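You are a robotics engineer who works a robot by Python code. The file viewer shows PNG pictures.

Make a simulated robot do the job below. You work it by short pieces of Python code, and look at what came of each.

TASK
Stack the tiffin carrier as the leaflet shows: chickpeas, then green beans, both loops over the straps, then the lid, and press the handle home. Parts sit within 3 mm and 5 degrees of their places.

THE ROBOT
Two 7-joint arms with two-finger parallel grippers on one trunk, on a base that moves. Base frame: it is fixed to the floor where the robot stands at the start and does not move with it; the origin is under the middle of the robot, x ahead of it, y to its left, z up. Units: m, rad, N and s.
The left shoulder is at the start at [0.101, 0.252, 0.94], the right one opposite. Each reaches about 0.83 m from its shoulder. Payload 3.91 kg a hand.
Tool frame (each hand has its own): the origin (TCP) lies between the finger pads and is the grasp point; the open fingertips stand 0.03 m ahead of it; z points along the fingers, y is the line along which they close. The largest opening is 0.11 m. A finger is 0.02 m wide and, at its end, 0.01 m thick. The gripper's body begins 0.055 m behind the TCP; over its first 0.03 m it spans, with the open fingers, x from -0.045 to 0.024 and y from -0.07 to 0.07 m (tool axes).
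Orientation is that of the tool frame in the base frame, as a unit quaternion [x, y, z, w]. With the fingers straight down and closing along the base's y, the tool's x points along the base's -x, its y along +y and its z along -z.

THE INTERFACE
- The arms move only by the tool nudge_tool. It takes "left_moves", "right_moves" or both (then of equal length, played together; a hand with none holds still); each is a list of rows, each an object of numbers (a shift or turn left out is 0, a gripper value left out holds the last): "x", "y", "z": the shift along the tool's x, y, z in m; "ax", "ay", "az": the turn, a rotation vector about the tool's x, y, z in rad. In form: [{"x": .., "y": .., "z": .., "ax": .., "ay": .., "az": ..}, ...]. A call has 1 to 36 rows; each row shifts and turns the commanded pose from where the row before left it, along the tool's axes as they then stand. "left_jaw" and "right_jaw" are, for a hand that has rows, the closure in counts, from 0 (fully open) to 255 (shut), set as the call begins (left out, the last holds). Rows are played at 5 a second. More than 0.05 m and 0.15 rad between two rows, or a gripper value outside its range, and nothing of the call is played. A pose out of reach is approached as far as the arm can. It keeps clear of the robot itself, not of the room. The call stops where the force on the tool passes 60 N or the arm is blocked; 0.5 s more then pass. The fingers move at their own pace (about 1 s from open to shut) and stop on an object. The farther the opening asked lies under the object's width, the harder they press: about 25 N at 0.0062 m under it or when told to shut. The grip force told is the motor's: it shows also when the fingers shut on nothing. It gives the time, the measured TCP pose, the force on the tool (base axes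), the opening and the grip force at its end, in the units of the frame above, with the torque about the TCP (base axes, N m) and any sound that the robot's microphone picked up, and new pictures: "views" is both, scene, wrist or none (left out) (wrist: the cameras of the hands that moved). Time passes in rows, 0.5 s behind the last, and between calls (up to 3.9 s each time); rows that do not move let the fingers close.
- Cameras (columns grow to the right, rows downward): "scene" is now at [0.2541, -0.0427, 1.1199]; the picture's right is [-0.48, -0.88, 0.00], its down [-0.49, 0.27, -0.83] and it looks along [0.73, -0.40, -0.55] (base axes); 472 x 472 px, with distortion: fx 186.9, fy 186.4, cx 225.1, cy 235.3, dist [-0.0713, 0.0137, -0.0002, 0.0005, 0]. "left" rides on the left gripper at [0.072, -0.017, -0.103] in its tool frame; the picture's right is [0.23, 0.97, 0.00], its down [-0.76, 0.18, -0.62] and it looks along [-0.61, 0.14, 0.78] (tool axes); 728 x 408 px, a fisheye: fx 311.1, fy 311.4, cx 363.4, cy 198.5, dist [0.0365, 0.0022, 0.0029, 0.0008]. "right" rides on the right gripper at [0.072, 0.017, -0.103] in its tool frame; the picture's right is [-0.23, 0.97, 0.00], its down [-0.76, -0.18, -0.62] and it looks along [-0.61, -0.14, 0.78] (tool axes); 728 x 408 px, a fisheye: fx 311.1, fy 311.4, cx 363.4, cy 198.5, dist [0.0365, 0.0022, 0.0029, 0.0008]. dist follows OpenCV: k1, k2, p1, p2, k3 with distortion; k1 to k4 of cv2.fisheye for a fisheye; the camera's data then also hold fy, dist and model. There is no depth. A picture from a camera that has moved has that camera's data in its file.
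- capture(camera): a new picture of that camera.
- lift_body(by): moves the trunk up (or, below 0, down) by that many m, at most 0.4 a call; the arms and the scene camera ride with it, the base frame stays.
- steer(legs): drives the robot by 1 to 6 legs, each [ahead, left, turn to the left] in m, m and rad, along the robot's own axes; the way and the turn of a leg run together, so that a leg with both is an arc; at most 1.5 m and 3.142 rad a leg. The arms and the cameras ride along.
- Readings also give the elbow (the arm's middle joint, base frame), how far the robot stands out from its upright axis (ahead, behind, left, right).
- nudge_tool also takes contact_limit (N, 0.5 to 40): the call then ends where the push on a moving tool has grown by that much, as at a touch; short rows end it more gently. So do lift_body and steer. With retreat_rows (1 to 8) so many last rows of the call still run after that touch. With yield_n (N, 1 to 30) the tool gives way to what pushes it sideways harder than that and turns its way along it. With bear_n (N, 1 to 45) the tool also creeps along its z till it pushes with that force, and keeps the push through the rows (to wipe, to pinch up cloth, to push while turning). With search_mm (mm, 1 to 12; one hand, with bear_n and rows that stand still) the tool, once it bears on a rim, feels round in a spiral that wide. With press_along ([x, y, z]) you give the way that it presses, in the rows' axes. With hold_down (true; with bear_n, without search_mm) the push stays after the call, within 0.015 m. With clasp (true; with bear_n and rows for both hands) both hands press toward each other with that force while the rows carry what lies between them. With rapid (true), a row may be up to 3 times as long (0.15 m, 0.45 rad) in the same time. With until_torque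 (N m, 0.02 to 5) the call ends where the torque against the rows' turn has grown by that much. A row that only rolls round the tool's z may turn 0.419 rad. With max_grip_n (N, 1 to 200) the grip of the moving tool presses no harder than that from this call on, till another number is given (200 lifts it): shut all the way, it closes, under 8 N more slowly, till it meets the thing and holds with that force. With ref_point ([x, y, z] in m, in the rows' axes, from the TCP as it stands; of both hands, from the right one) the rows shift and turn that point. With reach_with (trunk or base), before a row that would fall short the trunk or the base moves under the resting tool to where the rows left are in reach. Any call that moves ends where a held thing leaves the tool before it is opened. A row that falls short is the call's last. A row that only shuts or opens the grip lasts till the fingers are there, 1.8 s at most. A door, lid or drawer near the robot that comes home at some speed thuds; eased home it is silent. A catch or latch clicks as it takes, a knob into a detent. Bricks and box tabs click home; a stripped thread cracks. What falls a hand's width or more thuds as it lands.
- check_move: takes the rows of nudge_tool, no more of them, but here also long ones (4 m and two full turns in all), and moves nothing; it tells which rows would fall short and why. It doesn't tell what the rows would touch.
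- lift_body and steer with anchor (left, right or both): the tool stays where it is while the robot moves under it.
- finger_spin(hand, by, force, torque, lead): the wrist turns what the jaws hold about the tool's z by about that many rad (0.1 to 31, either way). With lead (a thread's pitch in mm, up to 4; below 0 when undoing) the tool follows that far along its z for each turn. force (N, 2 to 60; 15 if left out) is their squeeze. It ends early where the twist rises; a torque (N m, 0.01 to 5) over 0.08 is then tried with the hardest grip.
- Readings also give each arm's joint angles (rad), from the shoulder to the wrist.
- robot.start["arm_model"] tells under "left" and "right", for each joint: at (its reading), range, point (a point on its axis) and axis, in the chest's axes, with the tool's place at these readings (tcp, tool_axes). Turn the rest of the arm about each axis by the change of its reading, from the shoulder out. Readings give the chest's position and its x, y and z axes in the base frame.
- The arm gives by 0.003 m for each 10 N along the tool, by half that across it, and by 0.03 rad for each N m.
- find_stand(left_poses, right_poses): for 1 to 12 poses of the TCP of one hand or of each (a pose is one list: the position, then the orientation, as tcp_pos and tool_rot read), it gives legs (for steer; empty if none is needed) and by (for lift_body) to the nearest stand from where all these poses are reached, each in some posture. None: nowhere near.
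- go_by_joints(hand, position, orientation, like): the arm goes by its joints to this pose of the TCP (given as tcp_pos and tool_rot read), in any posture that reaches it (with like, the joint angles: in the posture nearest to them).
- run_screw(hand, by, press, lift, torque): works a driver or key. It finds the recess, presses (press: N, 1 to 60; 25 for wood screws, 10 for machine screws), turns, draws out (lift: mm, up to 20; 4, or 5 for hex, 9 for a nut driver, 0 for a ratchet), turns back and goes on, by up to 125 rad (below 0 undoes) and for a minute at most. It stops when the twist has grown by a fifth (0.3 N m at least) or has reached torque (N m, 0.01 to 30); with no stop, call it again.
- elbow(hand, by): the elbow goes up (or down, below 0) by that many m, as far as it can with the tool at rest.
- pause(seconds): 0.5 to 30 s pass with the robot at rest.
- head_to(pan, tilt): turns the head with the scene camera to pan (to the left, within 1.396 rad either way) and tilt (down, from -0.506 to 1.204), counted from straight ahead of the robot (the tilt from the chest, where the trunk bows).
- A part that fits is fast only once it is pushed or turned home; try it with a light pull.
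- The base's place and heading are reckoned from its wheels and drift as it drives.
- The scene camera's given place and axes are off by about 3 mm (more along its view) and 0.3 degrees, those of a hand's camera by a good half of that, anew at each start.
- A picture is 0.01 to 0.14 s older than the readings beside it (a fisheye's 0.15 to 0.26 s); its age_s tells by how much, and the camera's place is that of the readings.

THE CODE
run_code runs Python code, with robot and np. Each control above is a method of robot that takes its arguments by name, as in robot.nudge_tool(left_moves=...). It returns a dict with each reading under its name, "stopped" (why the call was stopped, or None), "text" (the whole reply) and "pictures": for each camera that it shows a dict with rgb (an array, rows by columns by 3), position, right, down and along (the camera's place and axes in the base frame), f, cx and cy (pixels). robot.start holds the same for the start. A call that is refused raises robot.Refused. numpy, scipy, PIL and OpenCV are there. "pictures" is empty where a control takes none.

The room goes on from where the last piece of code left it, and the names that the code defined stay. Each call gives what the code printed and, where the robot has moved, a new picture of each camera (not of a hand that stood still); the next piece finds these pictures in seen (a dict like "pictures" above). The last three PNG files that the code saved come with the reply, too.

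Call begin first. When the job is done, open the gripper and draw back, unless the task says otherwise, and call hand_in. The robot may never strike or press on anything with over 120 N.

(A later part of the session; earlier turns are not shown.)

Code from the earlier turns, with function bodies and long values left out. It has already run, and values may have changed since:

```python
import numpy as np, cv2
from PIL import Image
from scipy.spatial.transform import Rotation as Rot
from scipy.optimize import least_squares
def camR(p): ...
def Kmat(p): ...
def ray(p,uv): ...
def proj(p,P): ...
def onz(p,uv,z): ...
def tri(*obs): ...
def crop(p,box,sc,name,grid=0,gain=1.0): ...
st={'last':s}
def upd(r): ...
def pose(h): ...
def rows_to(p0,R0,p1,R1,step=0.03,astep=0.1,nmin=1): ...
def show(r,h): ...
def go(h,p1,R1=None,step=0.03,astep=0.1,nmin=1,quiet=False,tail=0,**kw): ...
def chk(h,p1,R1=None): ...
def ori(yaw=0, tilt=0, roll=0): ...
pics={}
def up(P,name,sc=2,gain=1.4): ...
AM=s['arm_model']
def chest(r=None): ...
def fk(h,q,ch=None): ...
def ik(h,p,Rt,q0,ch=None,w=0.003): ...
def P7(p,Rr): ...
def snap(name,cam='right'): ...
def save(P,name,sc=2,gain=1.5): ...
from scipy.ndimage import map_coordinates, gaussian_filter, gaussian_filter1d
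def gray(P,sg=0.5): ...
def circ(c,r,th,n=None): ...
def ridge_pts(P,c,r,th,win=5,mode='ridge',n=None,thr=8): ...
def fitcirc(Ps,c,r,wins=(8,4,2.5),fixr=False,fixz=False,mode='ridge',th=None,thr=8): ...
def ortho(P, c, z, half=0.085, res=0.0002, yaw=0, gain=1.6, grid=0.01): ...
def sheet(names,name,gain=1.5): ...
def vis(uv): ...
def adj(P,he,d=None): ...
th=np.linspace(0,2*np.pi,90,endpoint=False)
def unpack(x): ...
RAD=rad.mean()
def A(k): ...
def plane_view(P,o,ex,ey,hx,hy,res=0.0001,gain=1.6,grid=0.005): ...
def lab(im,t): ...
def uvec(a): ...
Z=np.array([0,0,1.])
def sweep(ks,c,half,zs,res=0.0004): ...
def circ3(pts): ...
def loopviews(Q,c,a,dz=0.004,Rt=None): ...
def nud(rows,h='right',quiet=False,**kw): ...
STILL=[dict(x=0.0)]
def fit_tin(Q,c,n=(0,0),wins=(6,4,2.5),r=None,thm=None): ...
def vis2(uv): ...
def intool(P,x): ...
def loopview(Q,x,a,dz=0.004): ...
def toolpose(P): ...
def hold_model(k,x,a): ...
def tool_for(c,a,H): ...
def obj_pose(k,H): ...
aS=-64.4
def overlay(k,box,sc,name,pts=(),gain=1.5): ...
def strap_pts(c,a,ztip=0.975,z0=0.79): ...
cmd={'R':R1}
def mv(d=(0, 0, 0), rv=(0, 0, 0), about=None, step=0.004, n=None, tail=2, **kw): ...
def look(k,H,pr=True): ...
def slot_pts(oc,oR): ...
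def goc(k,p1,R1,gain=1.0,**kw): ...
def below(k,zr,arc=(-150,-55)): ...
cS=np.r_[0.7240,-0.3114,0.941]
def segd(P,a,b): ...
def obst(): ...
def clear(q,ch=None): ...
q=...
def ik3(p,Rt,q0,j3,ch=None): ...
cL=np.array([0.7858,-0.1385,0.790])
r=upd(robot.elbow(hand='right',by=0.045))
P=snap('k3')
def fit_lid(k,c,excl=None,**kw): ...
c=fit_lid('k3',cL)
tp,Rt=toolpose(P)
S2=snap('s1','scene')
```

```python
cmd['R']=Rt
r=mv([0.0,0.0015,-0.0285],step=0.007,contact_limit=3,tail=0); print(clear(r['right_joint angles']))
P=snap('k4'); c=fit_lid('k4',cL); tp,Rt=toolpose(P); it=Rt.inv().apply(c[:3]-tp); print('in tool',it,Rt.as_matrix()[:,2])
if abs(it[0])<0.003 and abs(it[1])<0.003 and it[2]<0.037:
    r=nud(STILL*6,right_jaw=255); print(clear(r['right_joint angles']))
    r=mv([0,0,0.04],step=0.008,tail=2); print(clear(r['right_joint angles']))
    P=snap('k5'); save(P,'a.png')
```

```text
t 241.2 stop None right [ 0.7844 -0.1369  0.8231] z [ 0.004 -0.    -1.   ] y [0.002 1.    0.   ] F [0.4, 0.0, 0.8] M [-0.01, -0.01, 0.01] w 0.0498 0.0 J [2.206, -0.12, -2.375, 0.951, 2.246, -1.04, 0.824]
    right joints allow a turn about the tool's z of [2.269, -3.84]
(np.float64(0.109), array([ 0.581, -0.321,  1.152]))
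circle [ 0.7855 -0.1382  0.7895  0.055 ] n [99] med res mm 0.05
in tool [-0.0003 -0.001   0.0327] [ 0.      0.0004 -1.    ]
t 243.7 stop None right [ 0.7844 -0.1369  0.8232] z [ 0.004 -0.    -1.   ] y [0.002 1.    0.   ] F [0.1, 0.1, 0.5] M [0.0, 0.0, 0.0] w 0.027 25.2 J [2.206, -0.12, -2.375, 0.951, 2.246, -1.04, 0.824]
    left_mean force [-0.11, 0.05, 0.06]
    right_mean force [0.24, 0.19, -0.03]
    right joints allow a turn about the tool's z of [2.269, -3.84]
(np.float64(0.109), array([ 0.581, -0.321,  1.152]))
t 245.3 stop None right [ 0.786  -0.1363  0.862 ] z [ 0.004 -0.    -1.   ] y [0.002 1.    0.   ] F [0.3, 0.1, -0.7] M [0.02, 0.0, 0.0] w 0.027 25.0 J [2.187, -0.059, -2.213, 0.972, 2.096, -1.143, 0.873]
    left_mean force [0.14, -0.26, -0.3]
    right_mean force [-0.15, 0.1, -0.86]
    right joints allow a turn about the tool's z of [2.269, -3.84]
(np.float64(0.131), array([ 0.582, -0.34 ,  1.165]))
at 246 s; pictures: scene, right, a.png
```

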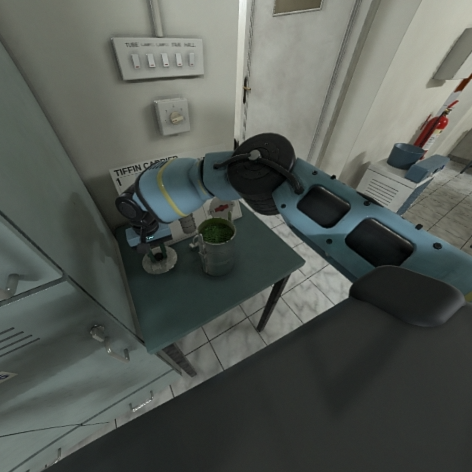

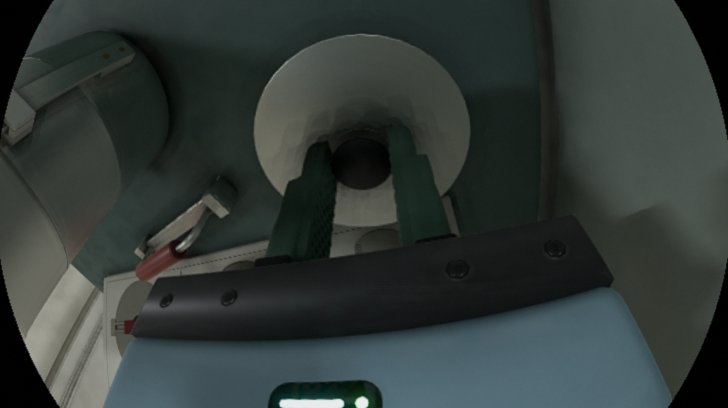

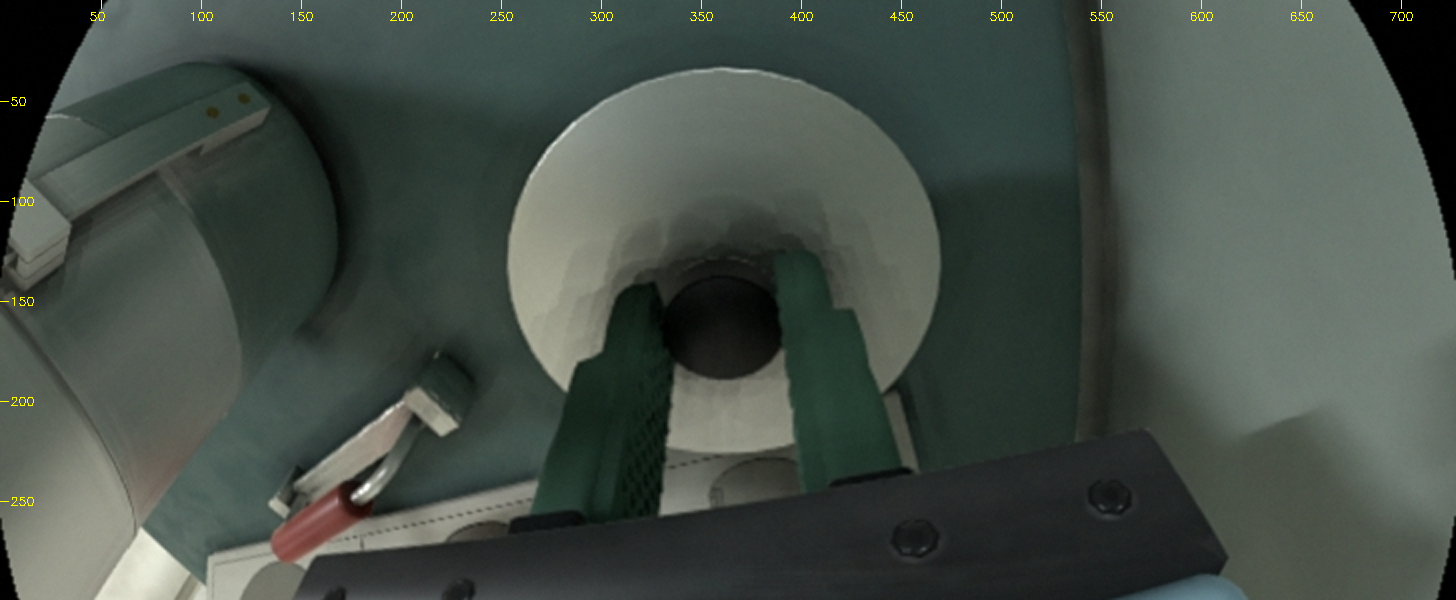

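```python
def fit_disc(Q,c,r=0.055,n=(0,0),wins=(5,3,2.5)):
    x=np.r_[c[:3],n]; t=np.linspace(0,2*np.pi,180,endpoint=False)
    for w in wins:
        uv=proj(Q,circ(x[:3],r,t,x[3:])); ok=(uv[:,1]<175)|((uv[:,0]>342)&(uv[:,0]<392))
        o=ridge_pts(Q,x[:3],r,t[ok],w,'out',n=x[3:]); ry=ray(Q,o)
        def f(v):
            nn=Rot.from_rotvec([v[3],v[4],0]).apply(Z)
            X=Q['position']+ry*(((v[:3]-Q['position'])@nn)/(ry@nn))[:,None]
            return (np.linalg.norm(X-v[:3],axis=1)-r)*1000
        so=least_squares(f,x,loss='cauchy',f_scale=0.2,x_scale=[1e-3]*3+[0.02]*2); x=so.x
    print('disc c',x[:3],'tilt deg',np.degrees(x[3:]).round(2),'n',len(o),'res',np.median(np.abs(so.fun)).round(3))
    return x
tp,Rt=toolpose(P); x=fit_disc(A('k5'),tp+Rt.apply([0,0,0.0327])); print(hold_model('k5',x,0)[0])
x4=fit_disc(A('k4'),c); print(hold_model('k4',x4,0)[0])
x3=fit_disc(A('k3'),cL)
H=hold_model('k5',x,0)
mv([-0.005,-0.005,0.20],step=0.02,tail=1)
snap('k6')
p1,R1=tool_for([cS[0],cS[1],1.02],25.6,H)
goc('k6',p1,R1,step=0.015,tail=3)
oc,oR=look('l1',H)
overlay('l1',(220,0,520,260),4,'a.png',[(strap_pts(cS,aS,z0=0.94),(255,0,0)),(circ(cS,RAD,th),(255,255,0))])
```

```text
disc c [ 0.7866 -0.1371  0.829 ] tilt deg [ 0.12 -0.21] n 124 res 0.052
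[-0.0003  0.0001  0.0331]
disc c [ 0.7855 -0.1382  0.7894] tilt deg [ 0.05 -0.2 ] n 120 res 0.05
[-0.0003 -0.001   0.0328]
disc c [ 0.7869 -0.1382  0.7904] tilt deg [-0.08 -0.32] n 130 res 0.054
t 249.1 stop None right [ 0.7814 -0.1439  1.062 ] z [ 0.004 -0.    -1.   ] y [0.002 1.    0.   ] F [-0.9, -0.8, -1.5] M [-0.04, 0.05, -0.02] w 0.027 25.7 J [2.489, 0.007, -2.014, 0.979, 2.178, -1.487, 0.85]
    right joints allow a turn about the tool's z of [2.269, -3.84]
t 253.7 stop None right [ 0.7256 -0.3118  1.0526] z [-0.004 -0.001 -1.   ] y [-0.433  0.901  0.001] F [0.1, 0.2, 0.0] M [0.0, 0.01, 0.03] w 0.027 24.7 J [2.567, 0.548, -2.039, 1.59, 2.023, -1.414, 0.454]
    left_mean force [-0.16, 0.42, 0.17]
    right_mean force [-0.13, -0.43, -0.77]
    right joints allow a turn about the tool's z of [2.793, -3.491]
obj [ 0.7247 -0.3105  1.0191] err mm [0.7 0.9] eul [ 0.09  0.05 25.62] meanF [-0.07, -0.3, -0.58]
at 255 s; pictures: scene, right, a.png
```

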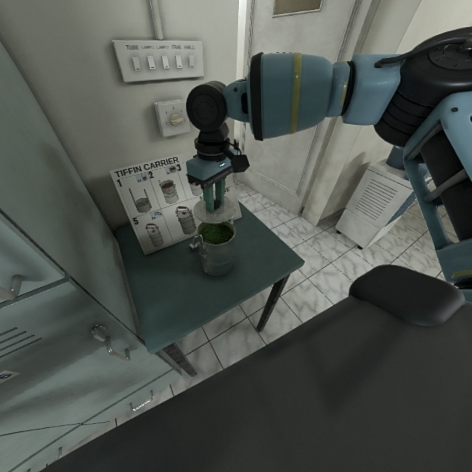

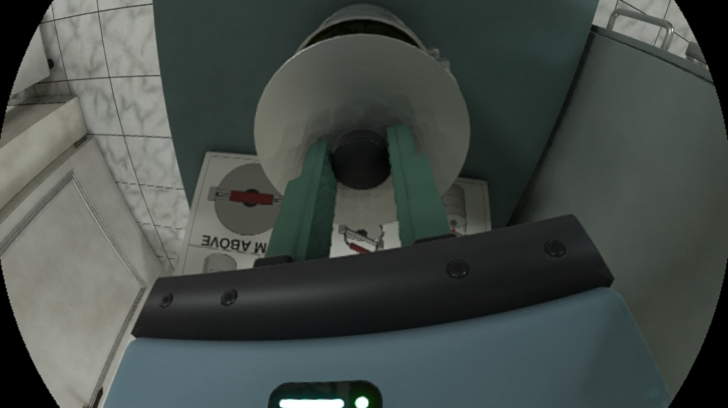

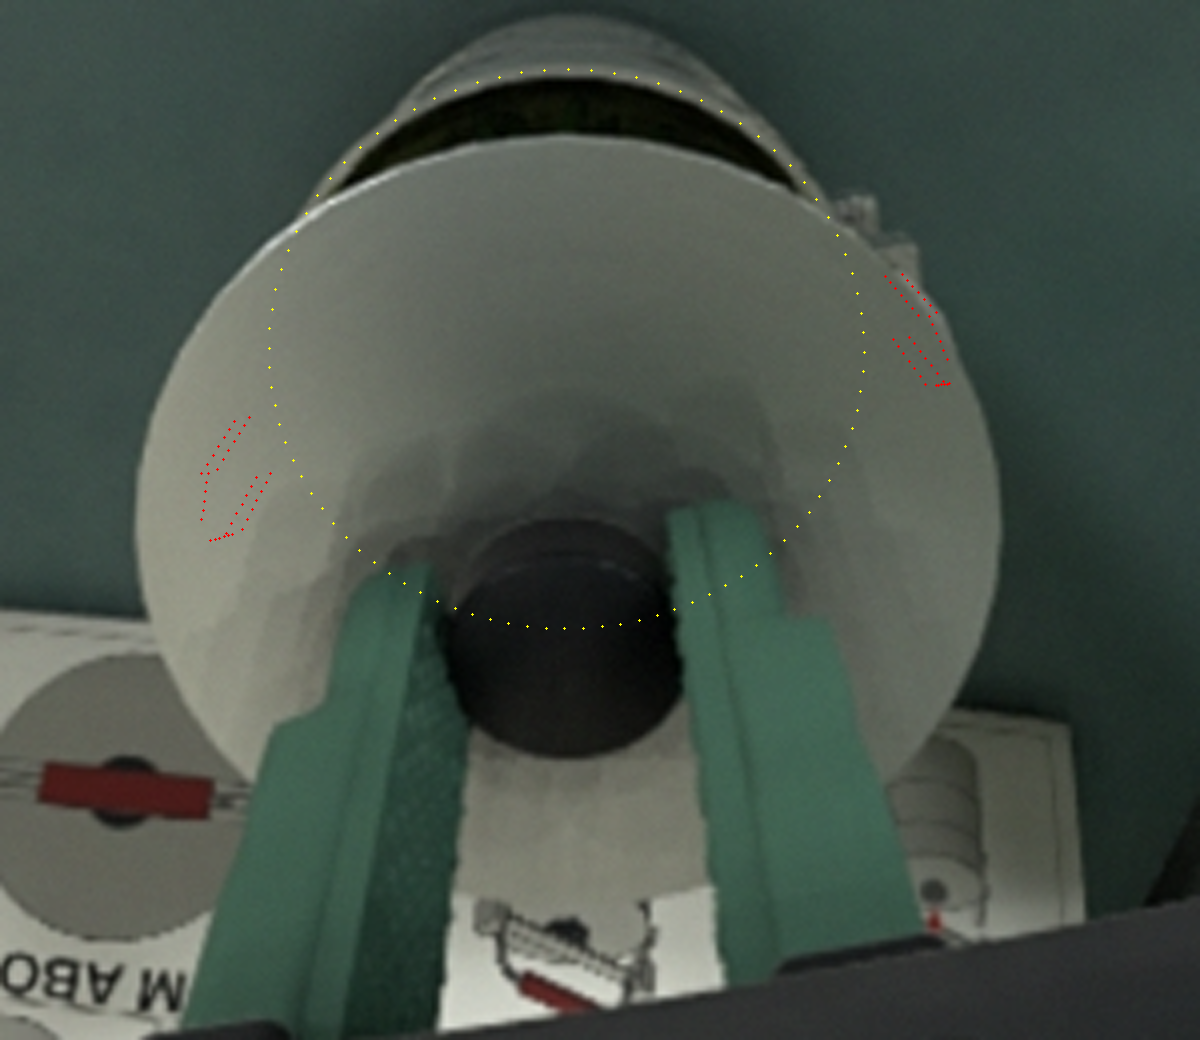

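```python
r=mv([-0.0006,-0.0007,-0.057],step=0.004,contact_limit=2.5,tail=0)
oc,oR=look('l2',H)
cb=below('l2',0.941,(165,245)); print('rel',((oc-cb[:3])*1000).round(1))
overlay('l2',(220,0,520,260),4,'a.png',[(strap_pts(cS,aS,z0=0.965),(255,0,0)),(circ(cS,RAD,th[40:65]),(255,255,0))])
```

```text
t 258.2 stop None right [ 0.7249 -0.3118  0.9959] z [-0.004 -0.001 -1.   ] y [-0.433  0.901  0.001] F [-0.3, 0.2, -0.5] M [0.0, 0.03, 0.01] w 0.027 24.7 J [2.499, 0.552, -2.086, 1.634, 1.957, -1.309, 0.485]
    right joints allow a turn about the tool's z of [2.618, -3.491]
obj [ 0.7247 -0.3118  0.964 ] err mm [ 0.7 -0.4] eul [ 0.03  0.1  25.68] meanF [0.23, 0.4, -0.76]
circle [ 0.7242 -0.312   0.941   0.0537] n [41] med res mm 0.09
rel [ 0.6  0.2 23. ]
at 259 s; pictures: scene, right, a.png
```

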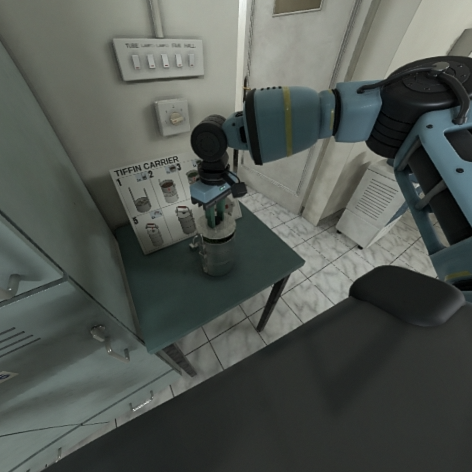

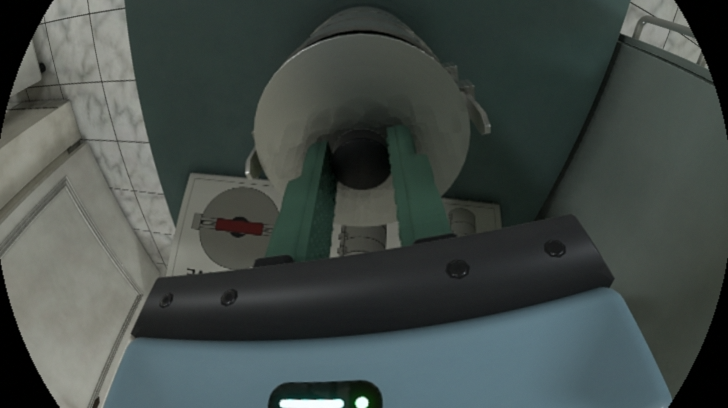

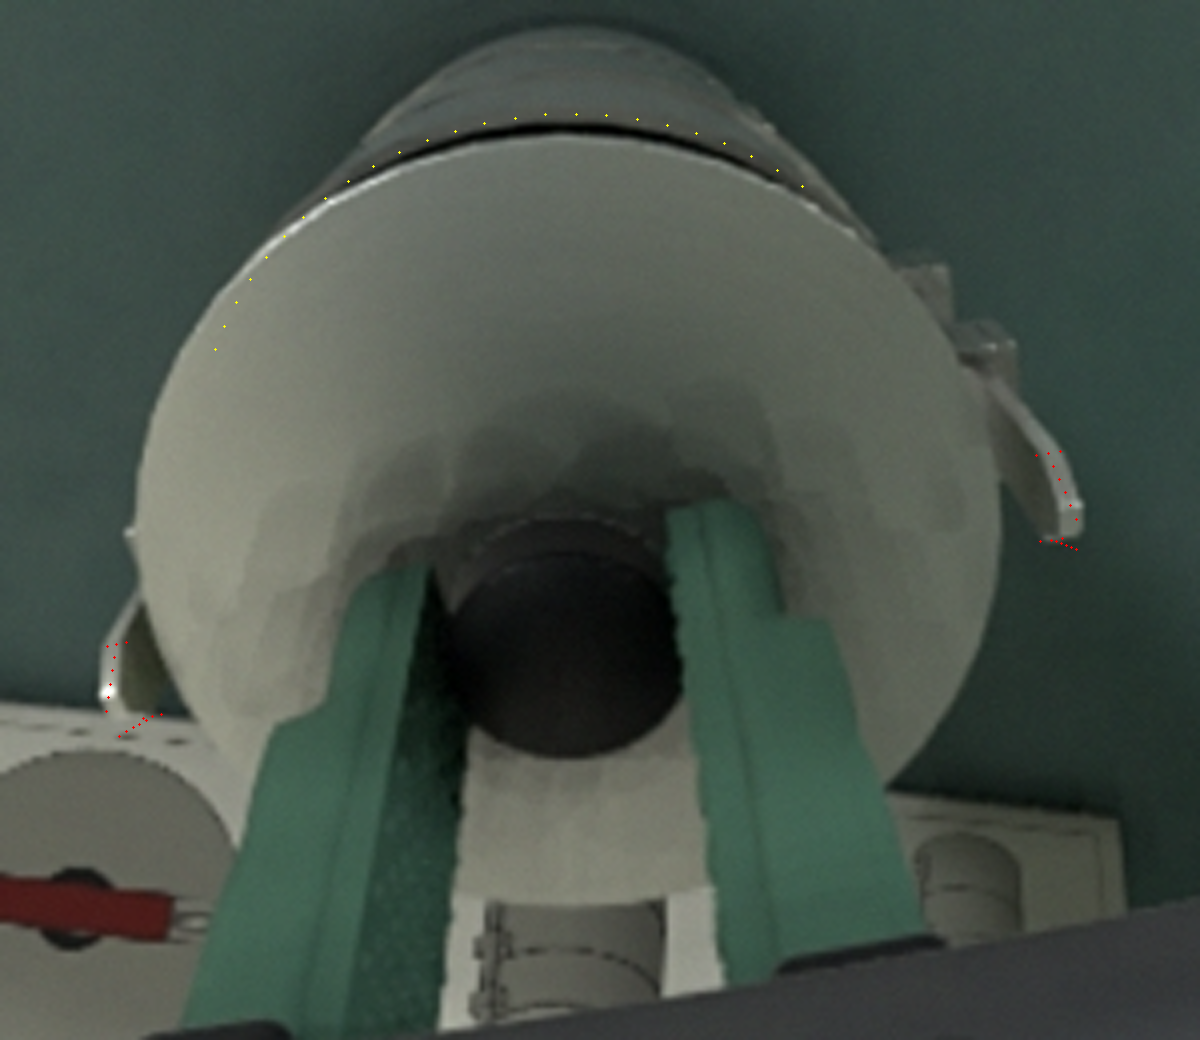

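```python
r=mv([-0.0004,-0.0001,-0.025],step=0.001,contact_limit=4,tail=0)
oc,oR=look('l3',H)
for i in range(6):
    r=mv([0,0,-0.001],tail=3)
    if r['right_mean force'][2]>7.0: break
oc,oR=look('l4',H); x=fit_disc(A('l4'),oc)
overlay('l4',(220,0,520,260),4,'a.png',[])
S2=snap('s1','scene'); crop(S2,(170,170,270,290),8,'b.png',gain=1.5)
```

```text
t 264.4 stop stopped in row 23 (right hand): the force on the tool changed by as much as was asked; the commanded pose now lies on the row's line, as far along as the tool got right [ 0.7243 -0.3113  0.9759] z [-0.002 -0.    -1.   ] y [-0.433  0.901  0.   ] F [-0.6, -0.1, 0.6] M [0.05, -0.04, 0.0] w 0.027 25.0 J [2.464, 0.553, -2.091, 1.641, 1.923, -1.279, 0.497]
    right joints allow a turn about the tool's z of [2.618, -3.491]
    stopped in row 23 (right hand) the force on the tool changed by as much as was asked; the commanded pose now lies on the row's line, as far along as the tool got
obj [ 0.7244 -0.3109  0.9438] err mm [0.4 0.5] eul [ 0.12 -0.01 25.67] meanF [-0.15, 0.2, 0.31]
t 266.3 stop None right [ 0.7238 -0.3115  0.9769] z [-0.002 -0.    -1.   ] y [-0.433  0.901  0.   ] F [-0.3, -0.1, 0.0] M [0.01, -0.01, 0.01] w 0.0265 24.9 J [2.464, 0.553, -2.091, 1.644, 1.923, -1.279, 0.501]
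    left_mean force [0.08, 0.08, 0.4]
    right_mean force [0.0, 0.14, -0.48]
    right joints allow a turn about the tool's z of [2.618, -3.491]
t 267.2 stop None right [ 0.7238 -0.3115  0.9769] z [-0.002 -0.    -1.   ] y [-0.433  0.901  0.   ] F [-0.3, -0.6, 4.8] M [0.0, 0.03, 0.01] w 0.0265 24.8 J [2.463, 0.553, -2.091, 1.642, 1.923, -1.279, 0.499]
    left_mean force [-0.15, 0.02, 0.48]
    right_mean force [-0.18, -0.58, 3.83]
    right joints allow a turn about the tool's z of [2.618, -3.491]
t 268.1 stop None right [ 0.7238 -0.3115  0.9769] z [-0.002 -0.    -1.   ] y [-0.433  0.901  0.   ] F [-0.1, -0.8, 6.4] M [-0.03, 0.01, 0.0] w 0.0265 25.1 J [2.463, 0.553, -2.089, 1.642, 1.923, -1.279, 0.499]
    left_mean force [0.02, -0.16, 0.69]
    right_mean force [-0.44, -0.68, 6.19]
    right joints allow a turn about the tool's z of [2.618, -3.491]
t 269.0 stop None right [ 0.7238 -0.3115  0.9769] z [-0.002 -0.    -1.   ] y [-0.433  0.901  0.   ] F [-0.3, -0.8, 7.8] M [-0.03, 0.09, 0.0] w 0.0265 25.1 J [2.463, 0.553, -2.089, 1.642, 1.923, -1.279, 0.499]
    left_mean force [-0.19, -0.02, -0.02]
    right_mean force [-0.24, -1.05, 7.66]
    right joints allow a turn about the tool's z of [2.618, -3.491]
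obj [ 0.7243 -0.3109  0.9437] err mm [0.3 0.5] eul [ 0.12 -0.03 25.68] meanF [-0.66, -1.8, 7.75]
disc c [ 0.7244 -0.3111  0.9438] tilt deg [0.78 0.15] n 121 res 0.09
at 271 s; pictures: scene, right, a.png, b.png
```

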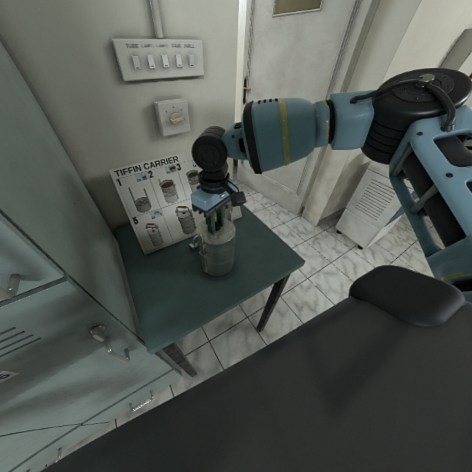

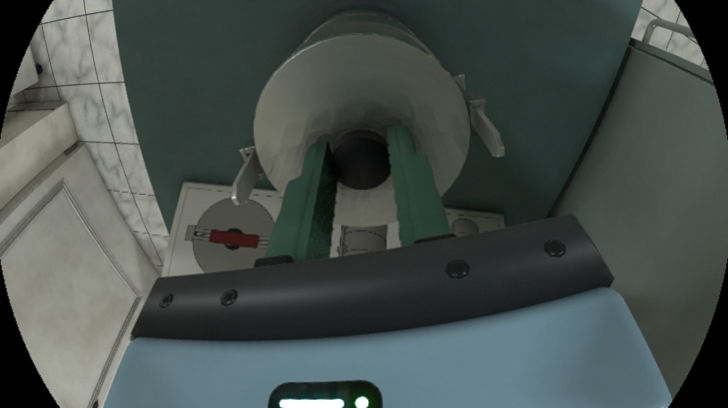

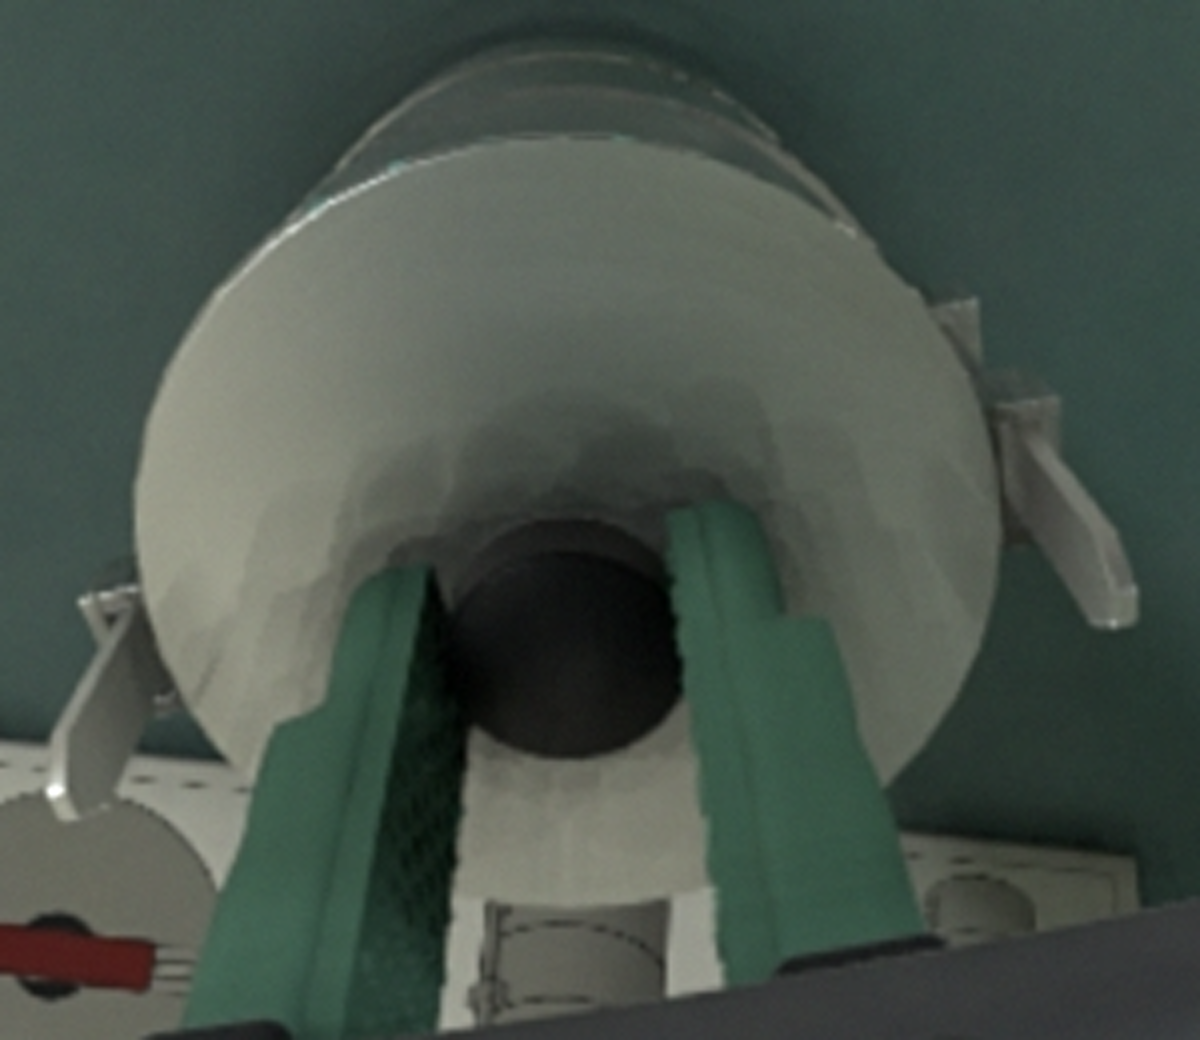

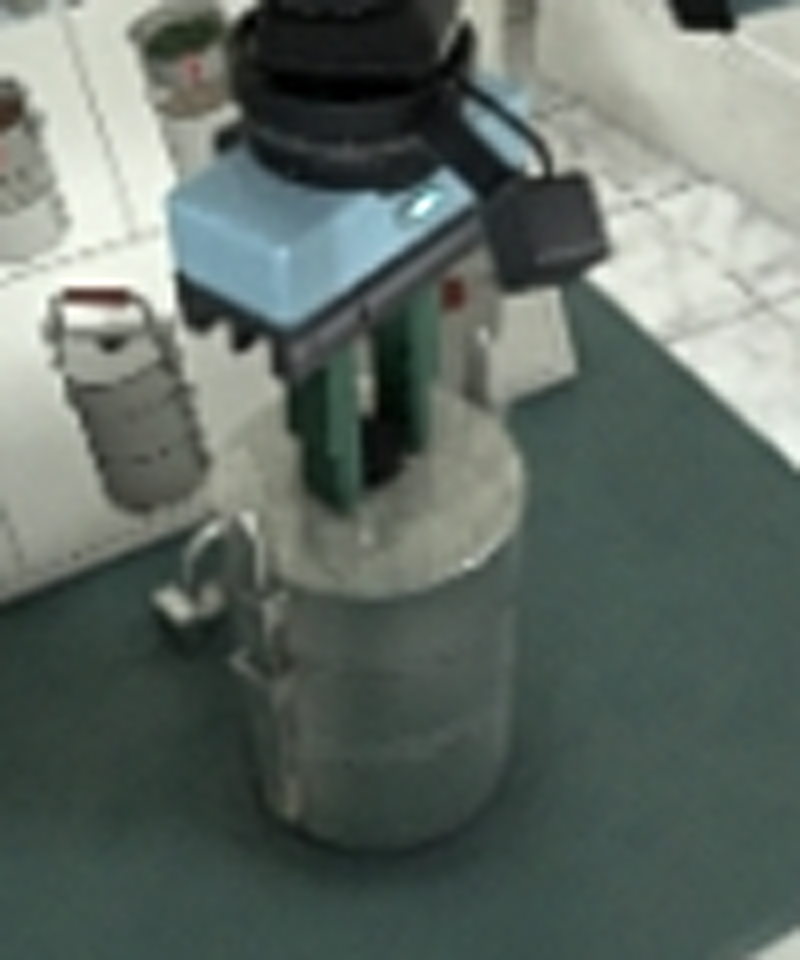

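```python
mv([0,0,0.002],tail=1,quiet=True)
nud(STILL*4,right_jaw=160)
mv([0,0,0.03],step=0.005,contact_limit=4,tail=0,quiet=True)
mv([0,0,0.05],step=0.02)
def redmask(P):
    im=P['rgb'].astype(float); return (im[...,0]>1.7*im[...,1])&(im[...,0]>1.7*im[...,2])&(im[...,0]>35)
# socket tops and grip ends
print('sockL',tri((A('b1'),(405,151)),(A('b2'),(441,94.5)),(A('b3'),(266.5,98)),(A('k5'),(215,206)),(A('k2'),(234,177))))
print('sockR',tri((A('b1'),(319.5,154)),(A('b2'),(380.5,156.5)),(A('b3'),(233.5,11))))
print('gripL',tri((A('b1'),(386,162.5)),(A('b2'),(429.5,119)),(A('b3'),(251.5,87))))
print('gripR',tri((A('b1'),(337.5,164)),(A('b2'),(396.5,154)),(A('b3'),(233,37))))
Image.fromarray(np.hstack([overlay('k5',(120,160,250,290),5,None,[],2),overlay('e1',(60,160,190,290),5,None,[],2)])).save('a.png')
Image.fromarray(np.hstack([overlay('d1',(80,140,210,270),5,None,[],1.3),overlay('c3',(150,0,280,130),5,None,[],1.5)])).save('b.png')
im=pics['leaf']['rgb'][20:125,355:435][::-1,::-1]; im2=pics['b3']['rgb'][55:145,135:230]
Image.fromarray(np.hstack([cv2.resize(np.clip(i*1.6,0,255).astype(np.uint8),(int(i.shape[1]*800/i.shape[0]),800),interpolation=cv2.INTER_CUBIC) for i in (im,np.rot90(im2,-1))])).save('c.png')
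```

```text
t 273.1 stop None right [ 0.7244 -0.3103  0.9761] z [-0.002 -0.    -1.   ] y [-0.433  0.901  0.   ] F [0.0, 0.2, 0.1] M [0.0, 0.01, 0.0] w 0.0409 0.1 J [2.463, 0.553, -2.087, 1.642, 1.922, -1.281, 0.499]
    left_mean force [-0.01, 0.06, 0.22]
    right_mean force [0.39, -0.05, -0.1]
    right joints allow a turn about the tool's z of [2.618, -3.491]
t 276.0 stop None right [ 0.7255 -0.3102  1.0555] z [-0.002 -0.    -1.   ] y [-0.433  0.901  0.   ] F [0.1, 0.0, -0.1] M [0.02, -0.02, 0.02] w 0.0409 0.0 J [2.567, 0.55, -2.018, 1.587, 2.018, -1.431, 0.459]
    left_mean force [-0.08, -0.17, 0.03]
    right_mean force [0.03, -0.33, 0.25]
    right joints allow a turn about the tool's z of [2.793, -3.491]
sockL (array([ 0.82  , -0.2539,  0.8044]), [array([-0., -0.]), array([0.2, 0. ]), array([-0.8,  0.3]), array([ 0.4, -1.3]), array([-1.2, -0.1])])
sockR (array([ 0.8572, -0.3678,  0.8088]), [array([0. , 0.1]), array([0.6, 0.5]), array([ 0.9, -0.4])])
gripL (array([ 0.8267, -0.2816,  0.8387]), [array([0.3, 0.3]), array([0.2, 0.2]), array([ 0.4, -0.5])])
gripR (array([ 0.8484, -0.3411,  0.8372]), [array([0.6, 0.4]), array([-0.3, -0.2]), array([-0.1, -0.5])])
at 276 s; pictures: scene, right, a.png, b.png, c.png
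```

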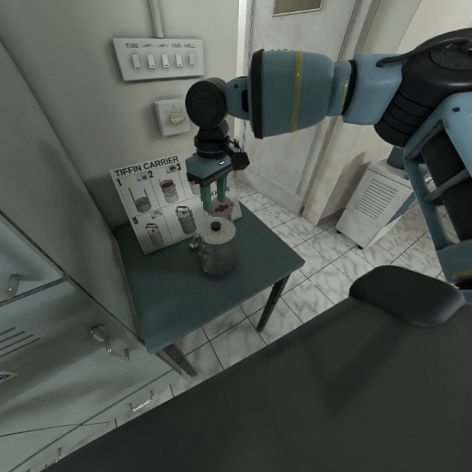

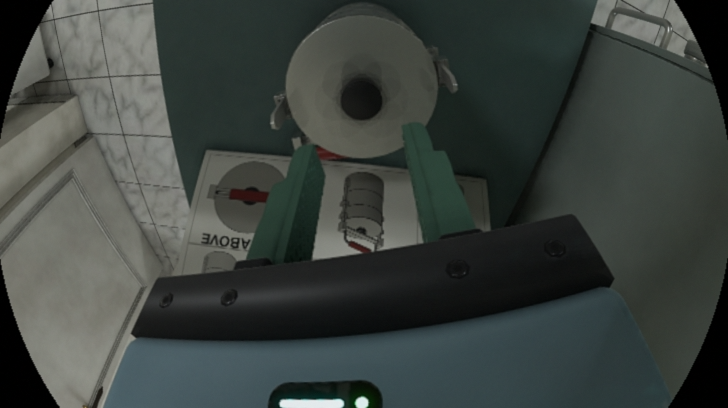

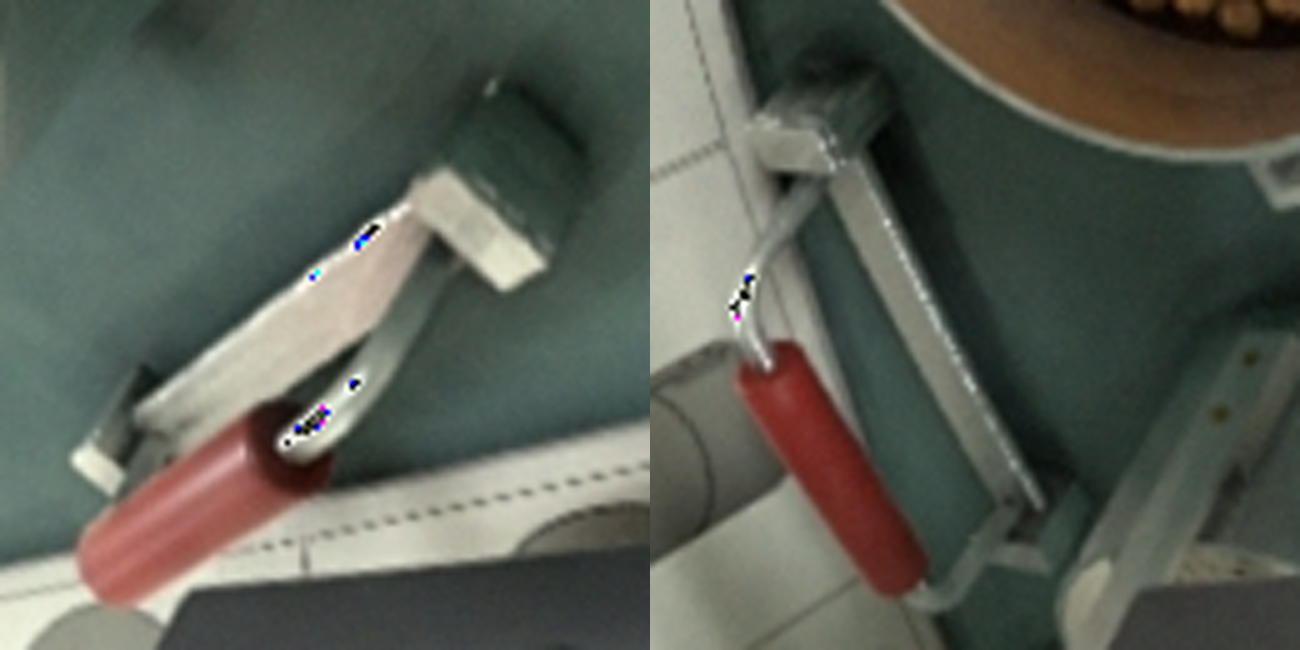

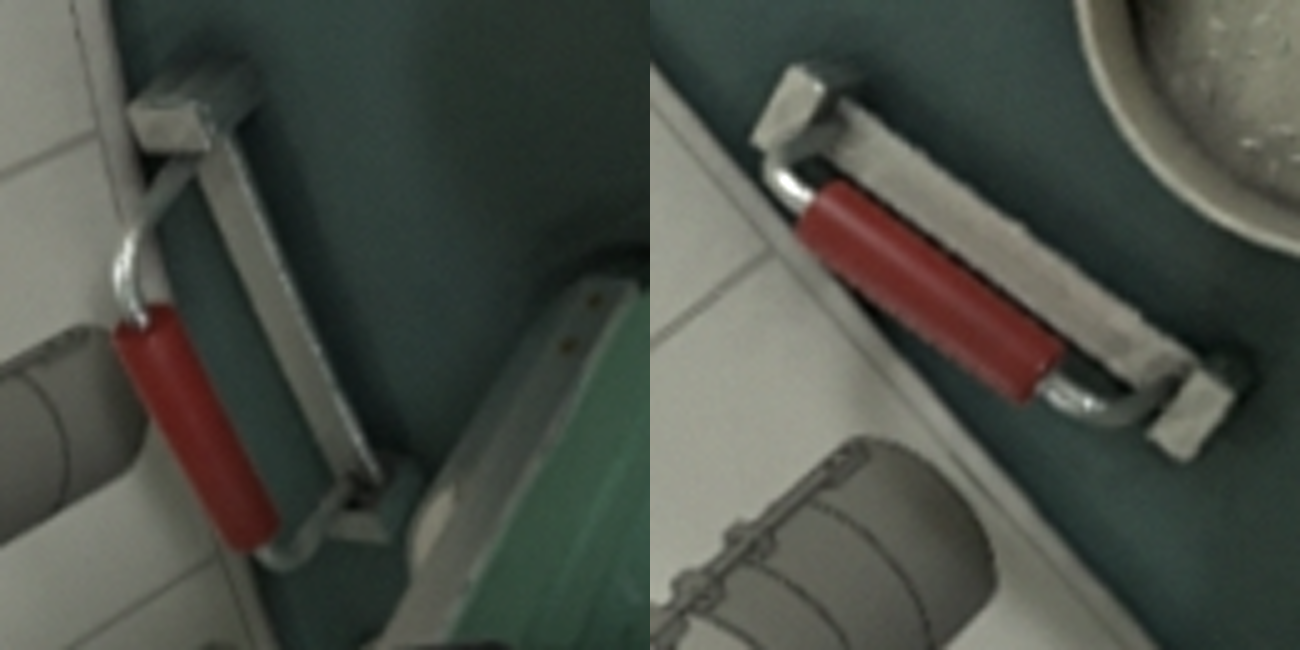

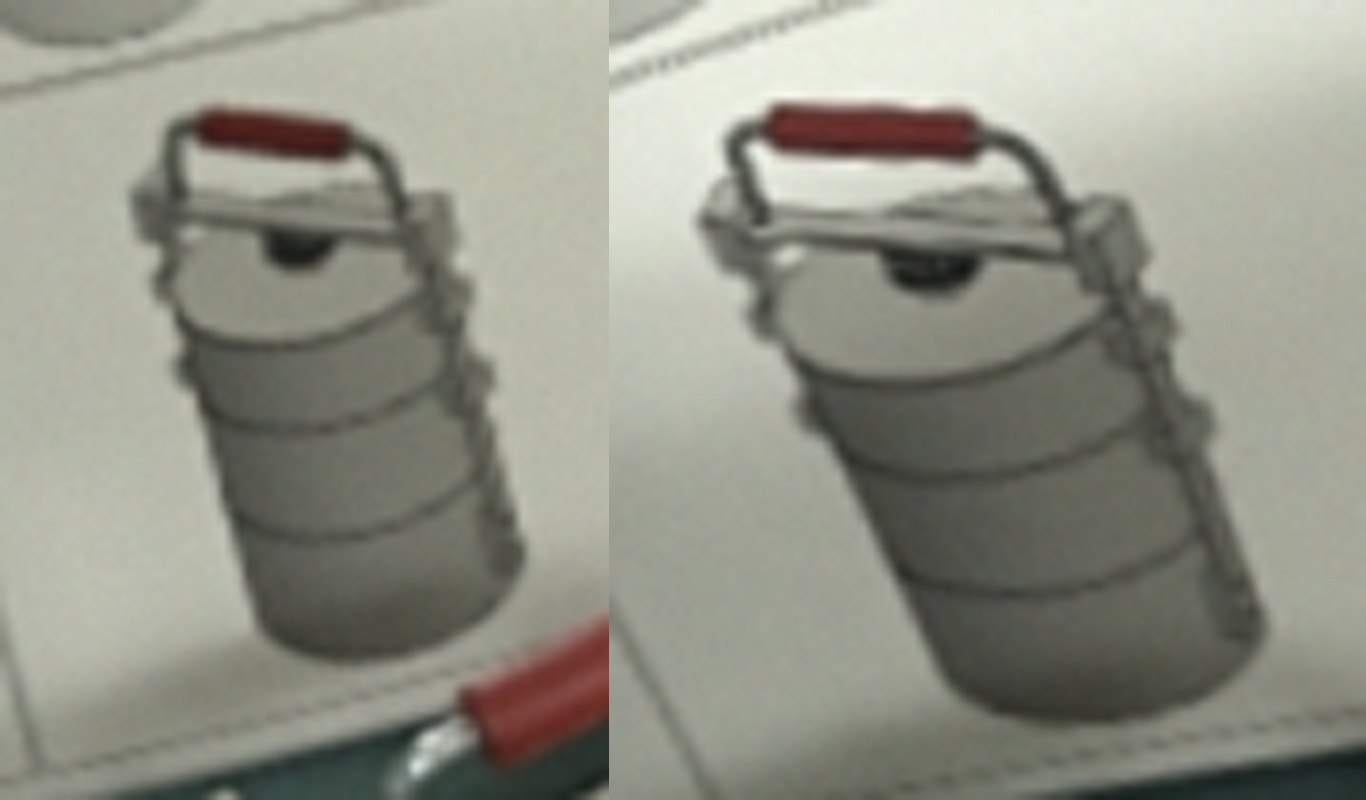

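```python
P=snap('m0'); Q=A('m0'); tp,Rt=toolpose(P)
o=Rt.inv().apply(Q['position']-tp)
for uv in [(570,215),(158,278),(612,285),(133,337),(615,292)]:
    d=Rt.inv().apply(ray(Q,uv)[0])
    print(uv,'z=-.055',o+d*(-0.055-o[2])/d[2],'x=.024',o+d*(0.024-o[0])/d[0])
print('leaf BL',tri((A('b1'),(485,194)),(A('b2'),(552,65)),(A('c3'),(306,191)),(A('h1'),(186,222))))
print('leaf BR',tri((A('b1'),(228,151)),(A('b2'),(324,209)),(A('l1'),(206,151))))
print('leaf TL',tri((A('b3'),(101,310)),(A('b2'),(684,260)),(A('c1'),(57,282))))
c=fit_disc(A('m0'),np.r_[cS[:2],0.944])
```

```text
(570, 215) z=-.055 [ 0.0191  0.057  -0.055 ] x=.024 [ 0.024   0.0535 -0.0594]
(158, 278) z=-.055 [ 0.0191 -0.0597 -0.055 ] x=.024 [ 0.024  -0.0526 -0.0594]
(612, 285) z=-.055 [-0.023   0.0867 -0.055 ] x=.024 [ 0.024   0.0532 -0.0787]
(133, 337) z=-.055 [-0.0221 -0.1168 -0.055 ] x=.024 [ 0.024  -0.0515 -0.0785]
(615, 292) z=-.055 [-0.0294  0.0909 -0.055 ] x=.024 [ 0.024   0.053  -0.0803]
leaf BL (array([ 0.8616, -0.0908,  0.791 ]), [array([-0.4,  0.4]), array([ 0.1, -0.2]), array([ 0.3, -1.1]), array([0.2, 1.2])])
leaf BR (array([ 0.9074, -0.5104,  0.7797]), [array([ 0.2, -0.4]), array([-0. , -0.4]), array([-0.4,  0.8])])
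leaf TL (array([ 0.9762, -0.0927,  1.045 ]), [array([ 9.2, -3.4]), array([ -7.9, -12.7]), array([-20.3,  13. ])])
disc c [ 0.7258 -0.3103  0.943 ] tilt deg [ 0.67 -0.09] n 166 res 0.087
at 277 s; pictures: scene
```

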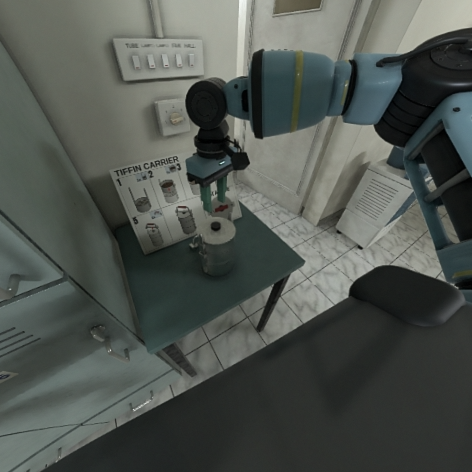

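```python
go('right',[0.76,-0.33,1.06],ori(108),tail=1,quiet=True,right_jaw=0)
chk('right',[0.815,-0.36,1.03],ori(108))
go('right',[0.815,-0.36,1.03],ori(108),step=0.015,tail=1); snap('m1')
go('right',[0.825,-0.30,1.03],ori(108),step=0.015,tail=1); snap('m2')
sheet(['m1','m2'],'a.png')
# leaflet plane by photo-consistency
def leafscore(v,ks=('b2','b3','c1','c3','m1','k1')):
    x0,yaw,lean=v
    ex=uvec(-90+yaw); nrm=uvec(yaw); ey=Z*np.cos(np.radians(lean))+nrm*np.sin(np.radians(lean))
    o=np.array([x0,-0.28,0.78])+ey*0.08
    ims=[plane_view(A(k),o,ex,ey,0.05,0.05,res=0.001,gain=1.5,grid=0).astype(float).mean(2) for k in ks]
    ims=[gaussian_filter(i,1.5)-gaussian_filter(i,12) for i in ims]; ims=[(i-i.mean())/i.std() for i in ims]
    return -np.mean([(ims[i]*ims[j]).mean() for i in range(len(ims)) for j in range(i)])
from scipy.optimize import minimize
best=min(((leafscore((x0,6,l)),x0,l) for x0 in np.arange(0.87,0.905,0.005) for l in range(10,36,4)))
print(best); so=minimize(lambda v:leafscore((v[0]/1000,v[1],v[2])),[best[1]*1000,6,best[2]],method='Nelder-Mead',options=dict(maxfev=120,initial_simplex=np.array([best[1]*1000,6,best[2]])+np.array([[0,0,0],[2,0,0],[0,2,0],[0,0,2]]))); print(so.x,so.fun); LEAF=so.x
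```

```text
every row is in reach
t 281.9 stop None right [ 0.8135 -0.3584  1.0312] z [-0.001 -0.002 -1.   ] y [-0.951 -0.309  0.002] F [0.0, 0.1, -0.6] M [-0.02, -0.01, 0.0] w 0.1098 0.0 J [2.361, 0.485, -1.887, 1.148, 1.892, -1.545, -1.265]
    right joints allow a turn about the tool's z of [4.363, -1.745]
t 284.1 stop None right [ 0.8259 -0.2999  1.0283] z [-0.004 -0.002 -1.   ] y [-0.953 -0.304  0.004] F [0.4, 0.2, -0.7] M [0.04, 0.02, 0.03] w 0.1098 0.2 J [2.297, 0.332, -1.847, 1.021, 1.88, -1.548, -1.229]
    right joints allow a turn about the tool's z of [4.363, -1.745]
(np.float64(-0.5689757949223079), np.float64(0.875), 30)
[871.9196   3.1812  31.8894] -0.579853392962361
at 285 s; pictures: scene, right, a.png
```

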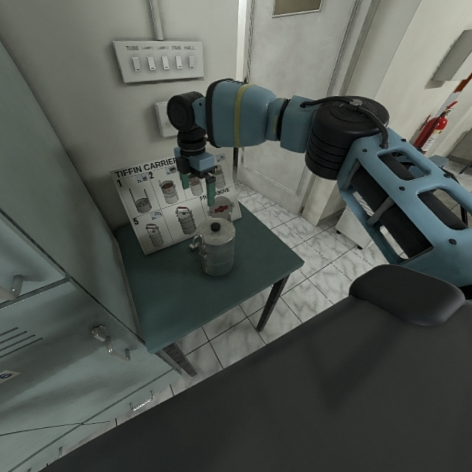

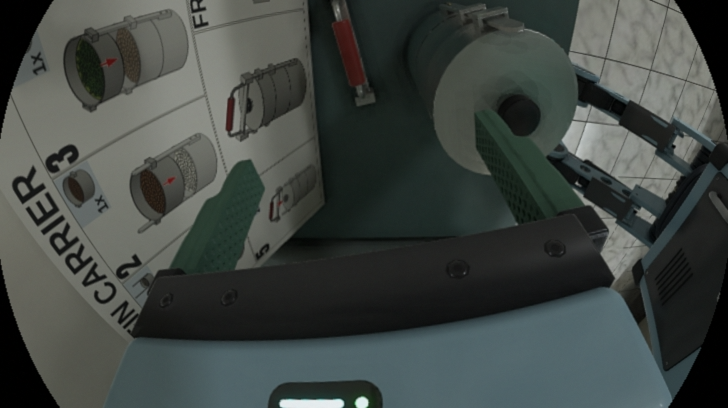

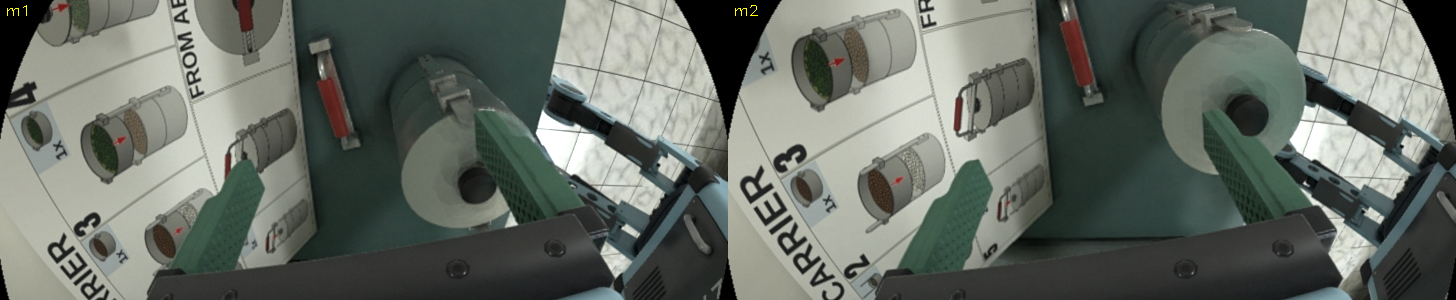

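```python
def redc(k,uv,r=6):
    im=pics[k]['rgb'].astype(float); x0,y0=int(uv[0])-r,int(uv[1])-r
    w=np.clip(im[y0:y0+2*r+1,x0:x0+2*r+1,0]-1.3*im[y0:y0+2*r+1,x0:x0+2*r+1,1],0,None)
    yy,xx=np.mgrid[:2*r+1,:2*r+1]; return (A(k),(x0+(w*xx).sum()/w.sum(),y0+(w*yy).sum()/w.sum()))
X3=tri(redc('b3',(58,80)),redc('m1',(122,141)),redc('m2',(110,62)),redc('c1',(42,128)));print(X3)
X2=tri(redc('b3',(103,162)),redc('m2',(171,181)),redc('c3',(124,223)),redc('m1',(182,219)));print(X2)
X5=tri(redc('b3',(201,185),4),redc('k1',(386,218),4),redc('b2',(553,129),4),redc('m2',(280,207),4));print(X5)
pts=np.array([X3[0],X2[0],X5[0],[0.9074,-0.5104,0.7797],[0.8616,-0.0908,0.791]])
cf=np.linalg.lstsq(np.c_[np.ones(5),pts[:,1]+0.31,pts[:,2]-0.78],pts[:,0],rcond=None)[0]; print(cf,np.degrees(np.arctan(cf[1:])),np.c_[np.ones(5),pts[:,1]+0.31,pts[:,2]-0.78]@cf-pts[:,0])
hc=np.array([0.8382,-0.311,0.7785]); aH=-71.5
ims=[lab(plane_view(A(k),hc+[0,0,0.0265],uvec(aH+90),-uvec(aH),0.02,0.075,res=0.00017,grid=0.005),k) for k in ['b1','b2','b3','c3','m1','k2']]
Image.fromarray(np.hstack(ims)).save('a.png')
ims=[lab(plane_view(A(k),hc+[0,0,0.035],uvec(aH),Z,0.075,0.04,res=0.00022,grid=0.005),k) for k in ['b1','d1','e1','k1']]
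Image.fromarray(np.vstack([np.hstack(ims[:2]),np.hstack(ims[2:])])).save('b.png')
```

```text
(array([ 0.9057, -0.3431,  1.0302]), [array([ 5.9, 19.9]), array([50. , 55.3]), array([48. , 20.7]), array([-65.6, -86.5])])
code56:5: RuntimeWarning: invalid value encountered in scalar divide
  yy,xx=np.mgrid[:2*r+1,:2*r+1]; return (A(k),(x0+(w*xx).sum()/w.sum(),y0+(w*yy).sum()/w.sum()))
(array([nan, nan, nan]), [array([nan, nan]), array([nan, nan]), array([nan, nan]), array([nan, nan])])
(array([ 0.9092, -0.1439,  0.8604]), [array([ 0.1, -0.2]), array([0.3, 0.2]), array([-0.2,  0.1]), array([0.2, 0.2])])
Traceback (most recent call last):
  File "code56", line 10, in <module>
    cf=np.linalg.lstsq(np.c_[np.ones(5),pts[:,1]+0.31,pts[:,2]-0.78],pts[:,0],rcond=None)[0]; print(cf,np.degrees(np.arctan(cf[1:])),np.c_[np.ones(5),pts[:,1]+0.31,pts[:,2]-0.78]@cf-pts[:,0])
       ~~~~~~~~~~~~~~~^^^^^^^^^^^^^^^^^^^^^^^^^^^^^^^^^^^^^^^^^^^^^^^^^^^^^^^^^^^^^^^^^^^
numpy.linalg.LinAlgError: SVD did not converge in Linear Least Squares
at 285 s; pictures: none, as the robot has not moved
```

```python
X3=tri(redc('b3',(58,80)),redc('m1',(122,141)),redc('m2',(110,62)));print(X3)
X2=tri(redc('b3',(103,162)),redc('m2',(171,181)),redc('c3',(124,223)),redc('c1',(42,128)));print(X2)
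pts=np.array([X3[0],X2[0],X5[0],[0.9074,-0.5104,0.7797],[0.8616,-0.0908,0.791]])
cf=np.linalg.lstsq(np.c_[np.ones(5),pts[:,1]+0.31,pts[:,2]-0.78],pts[:,0],rcond=None)[0]; print(cf,np.degrees(np.arctan(cf[1:])),np.c_[np.ones(5),pts[:,1]+0.31,pts[:,2]-0.78]@cf-pts[:,0])
hc=np.array([0.8382,-0.311,0.7785]); aH=-71.5
ims=[lab(plane_view(A(k),hc+[0,0,0.0265],-uvec(aH+90),-uvec(aH),0.02,0.075,res=0.00017,grid=0.005),k) for k in ['b1','b2','b3','c3','m1','k2']]
Image.fromarray(np.hstack(ims)).save('a.png')
ims=[lab(plane_view(A(k),hc+[0,0,0.035],uvec(aH),Z,0.075,0.04,res=0.00022,grid=0.005),k) for k in ['b1','d1','e1','k1']]
Image.fromarray(np.vstack([np.hstack(ims[:2]),np.hstack(ims[2:])])).save('b.png')
```

```text
(array([ 0.9856, -0.3393,  0.9685]), [array([-0.4, -0.5]), array([ 0.8, -0.3]), array([-0.4,  1.1])])
(array([ 0.9726, -0.2387,  0.9539]), [array([ 0.3, -0.7]), array([0.1, 1.1]), array([0.2, 0.3]), array([-0.4, -0.5])])
[ 0.8834 -0.1171  0.5429] [-6.6767 28.4958] [ 0.0035 -0.0032 -0.0017 -0.0008  0.0021]
at 285 s; pictures: a.png, b.png
```

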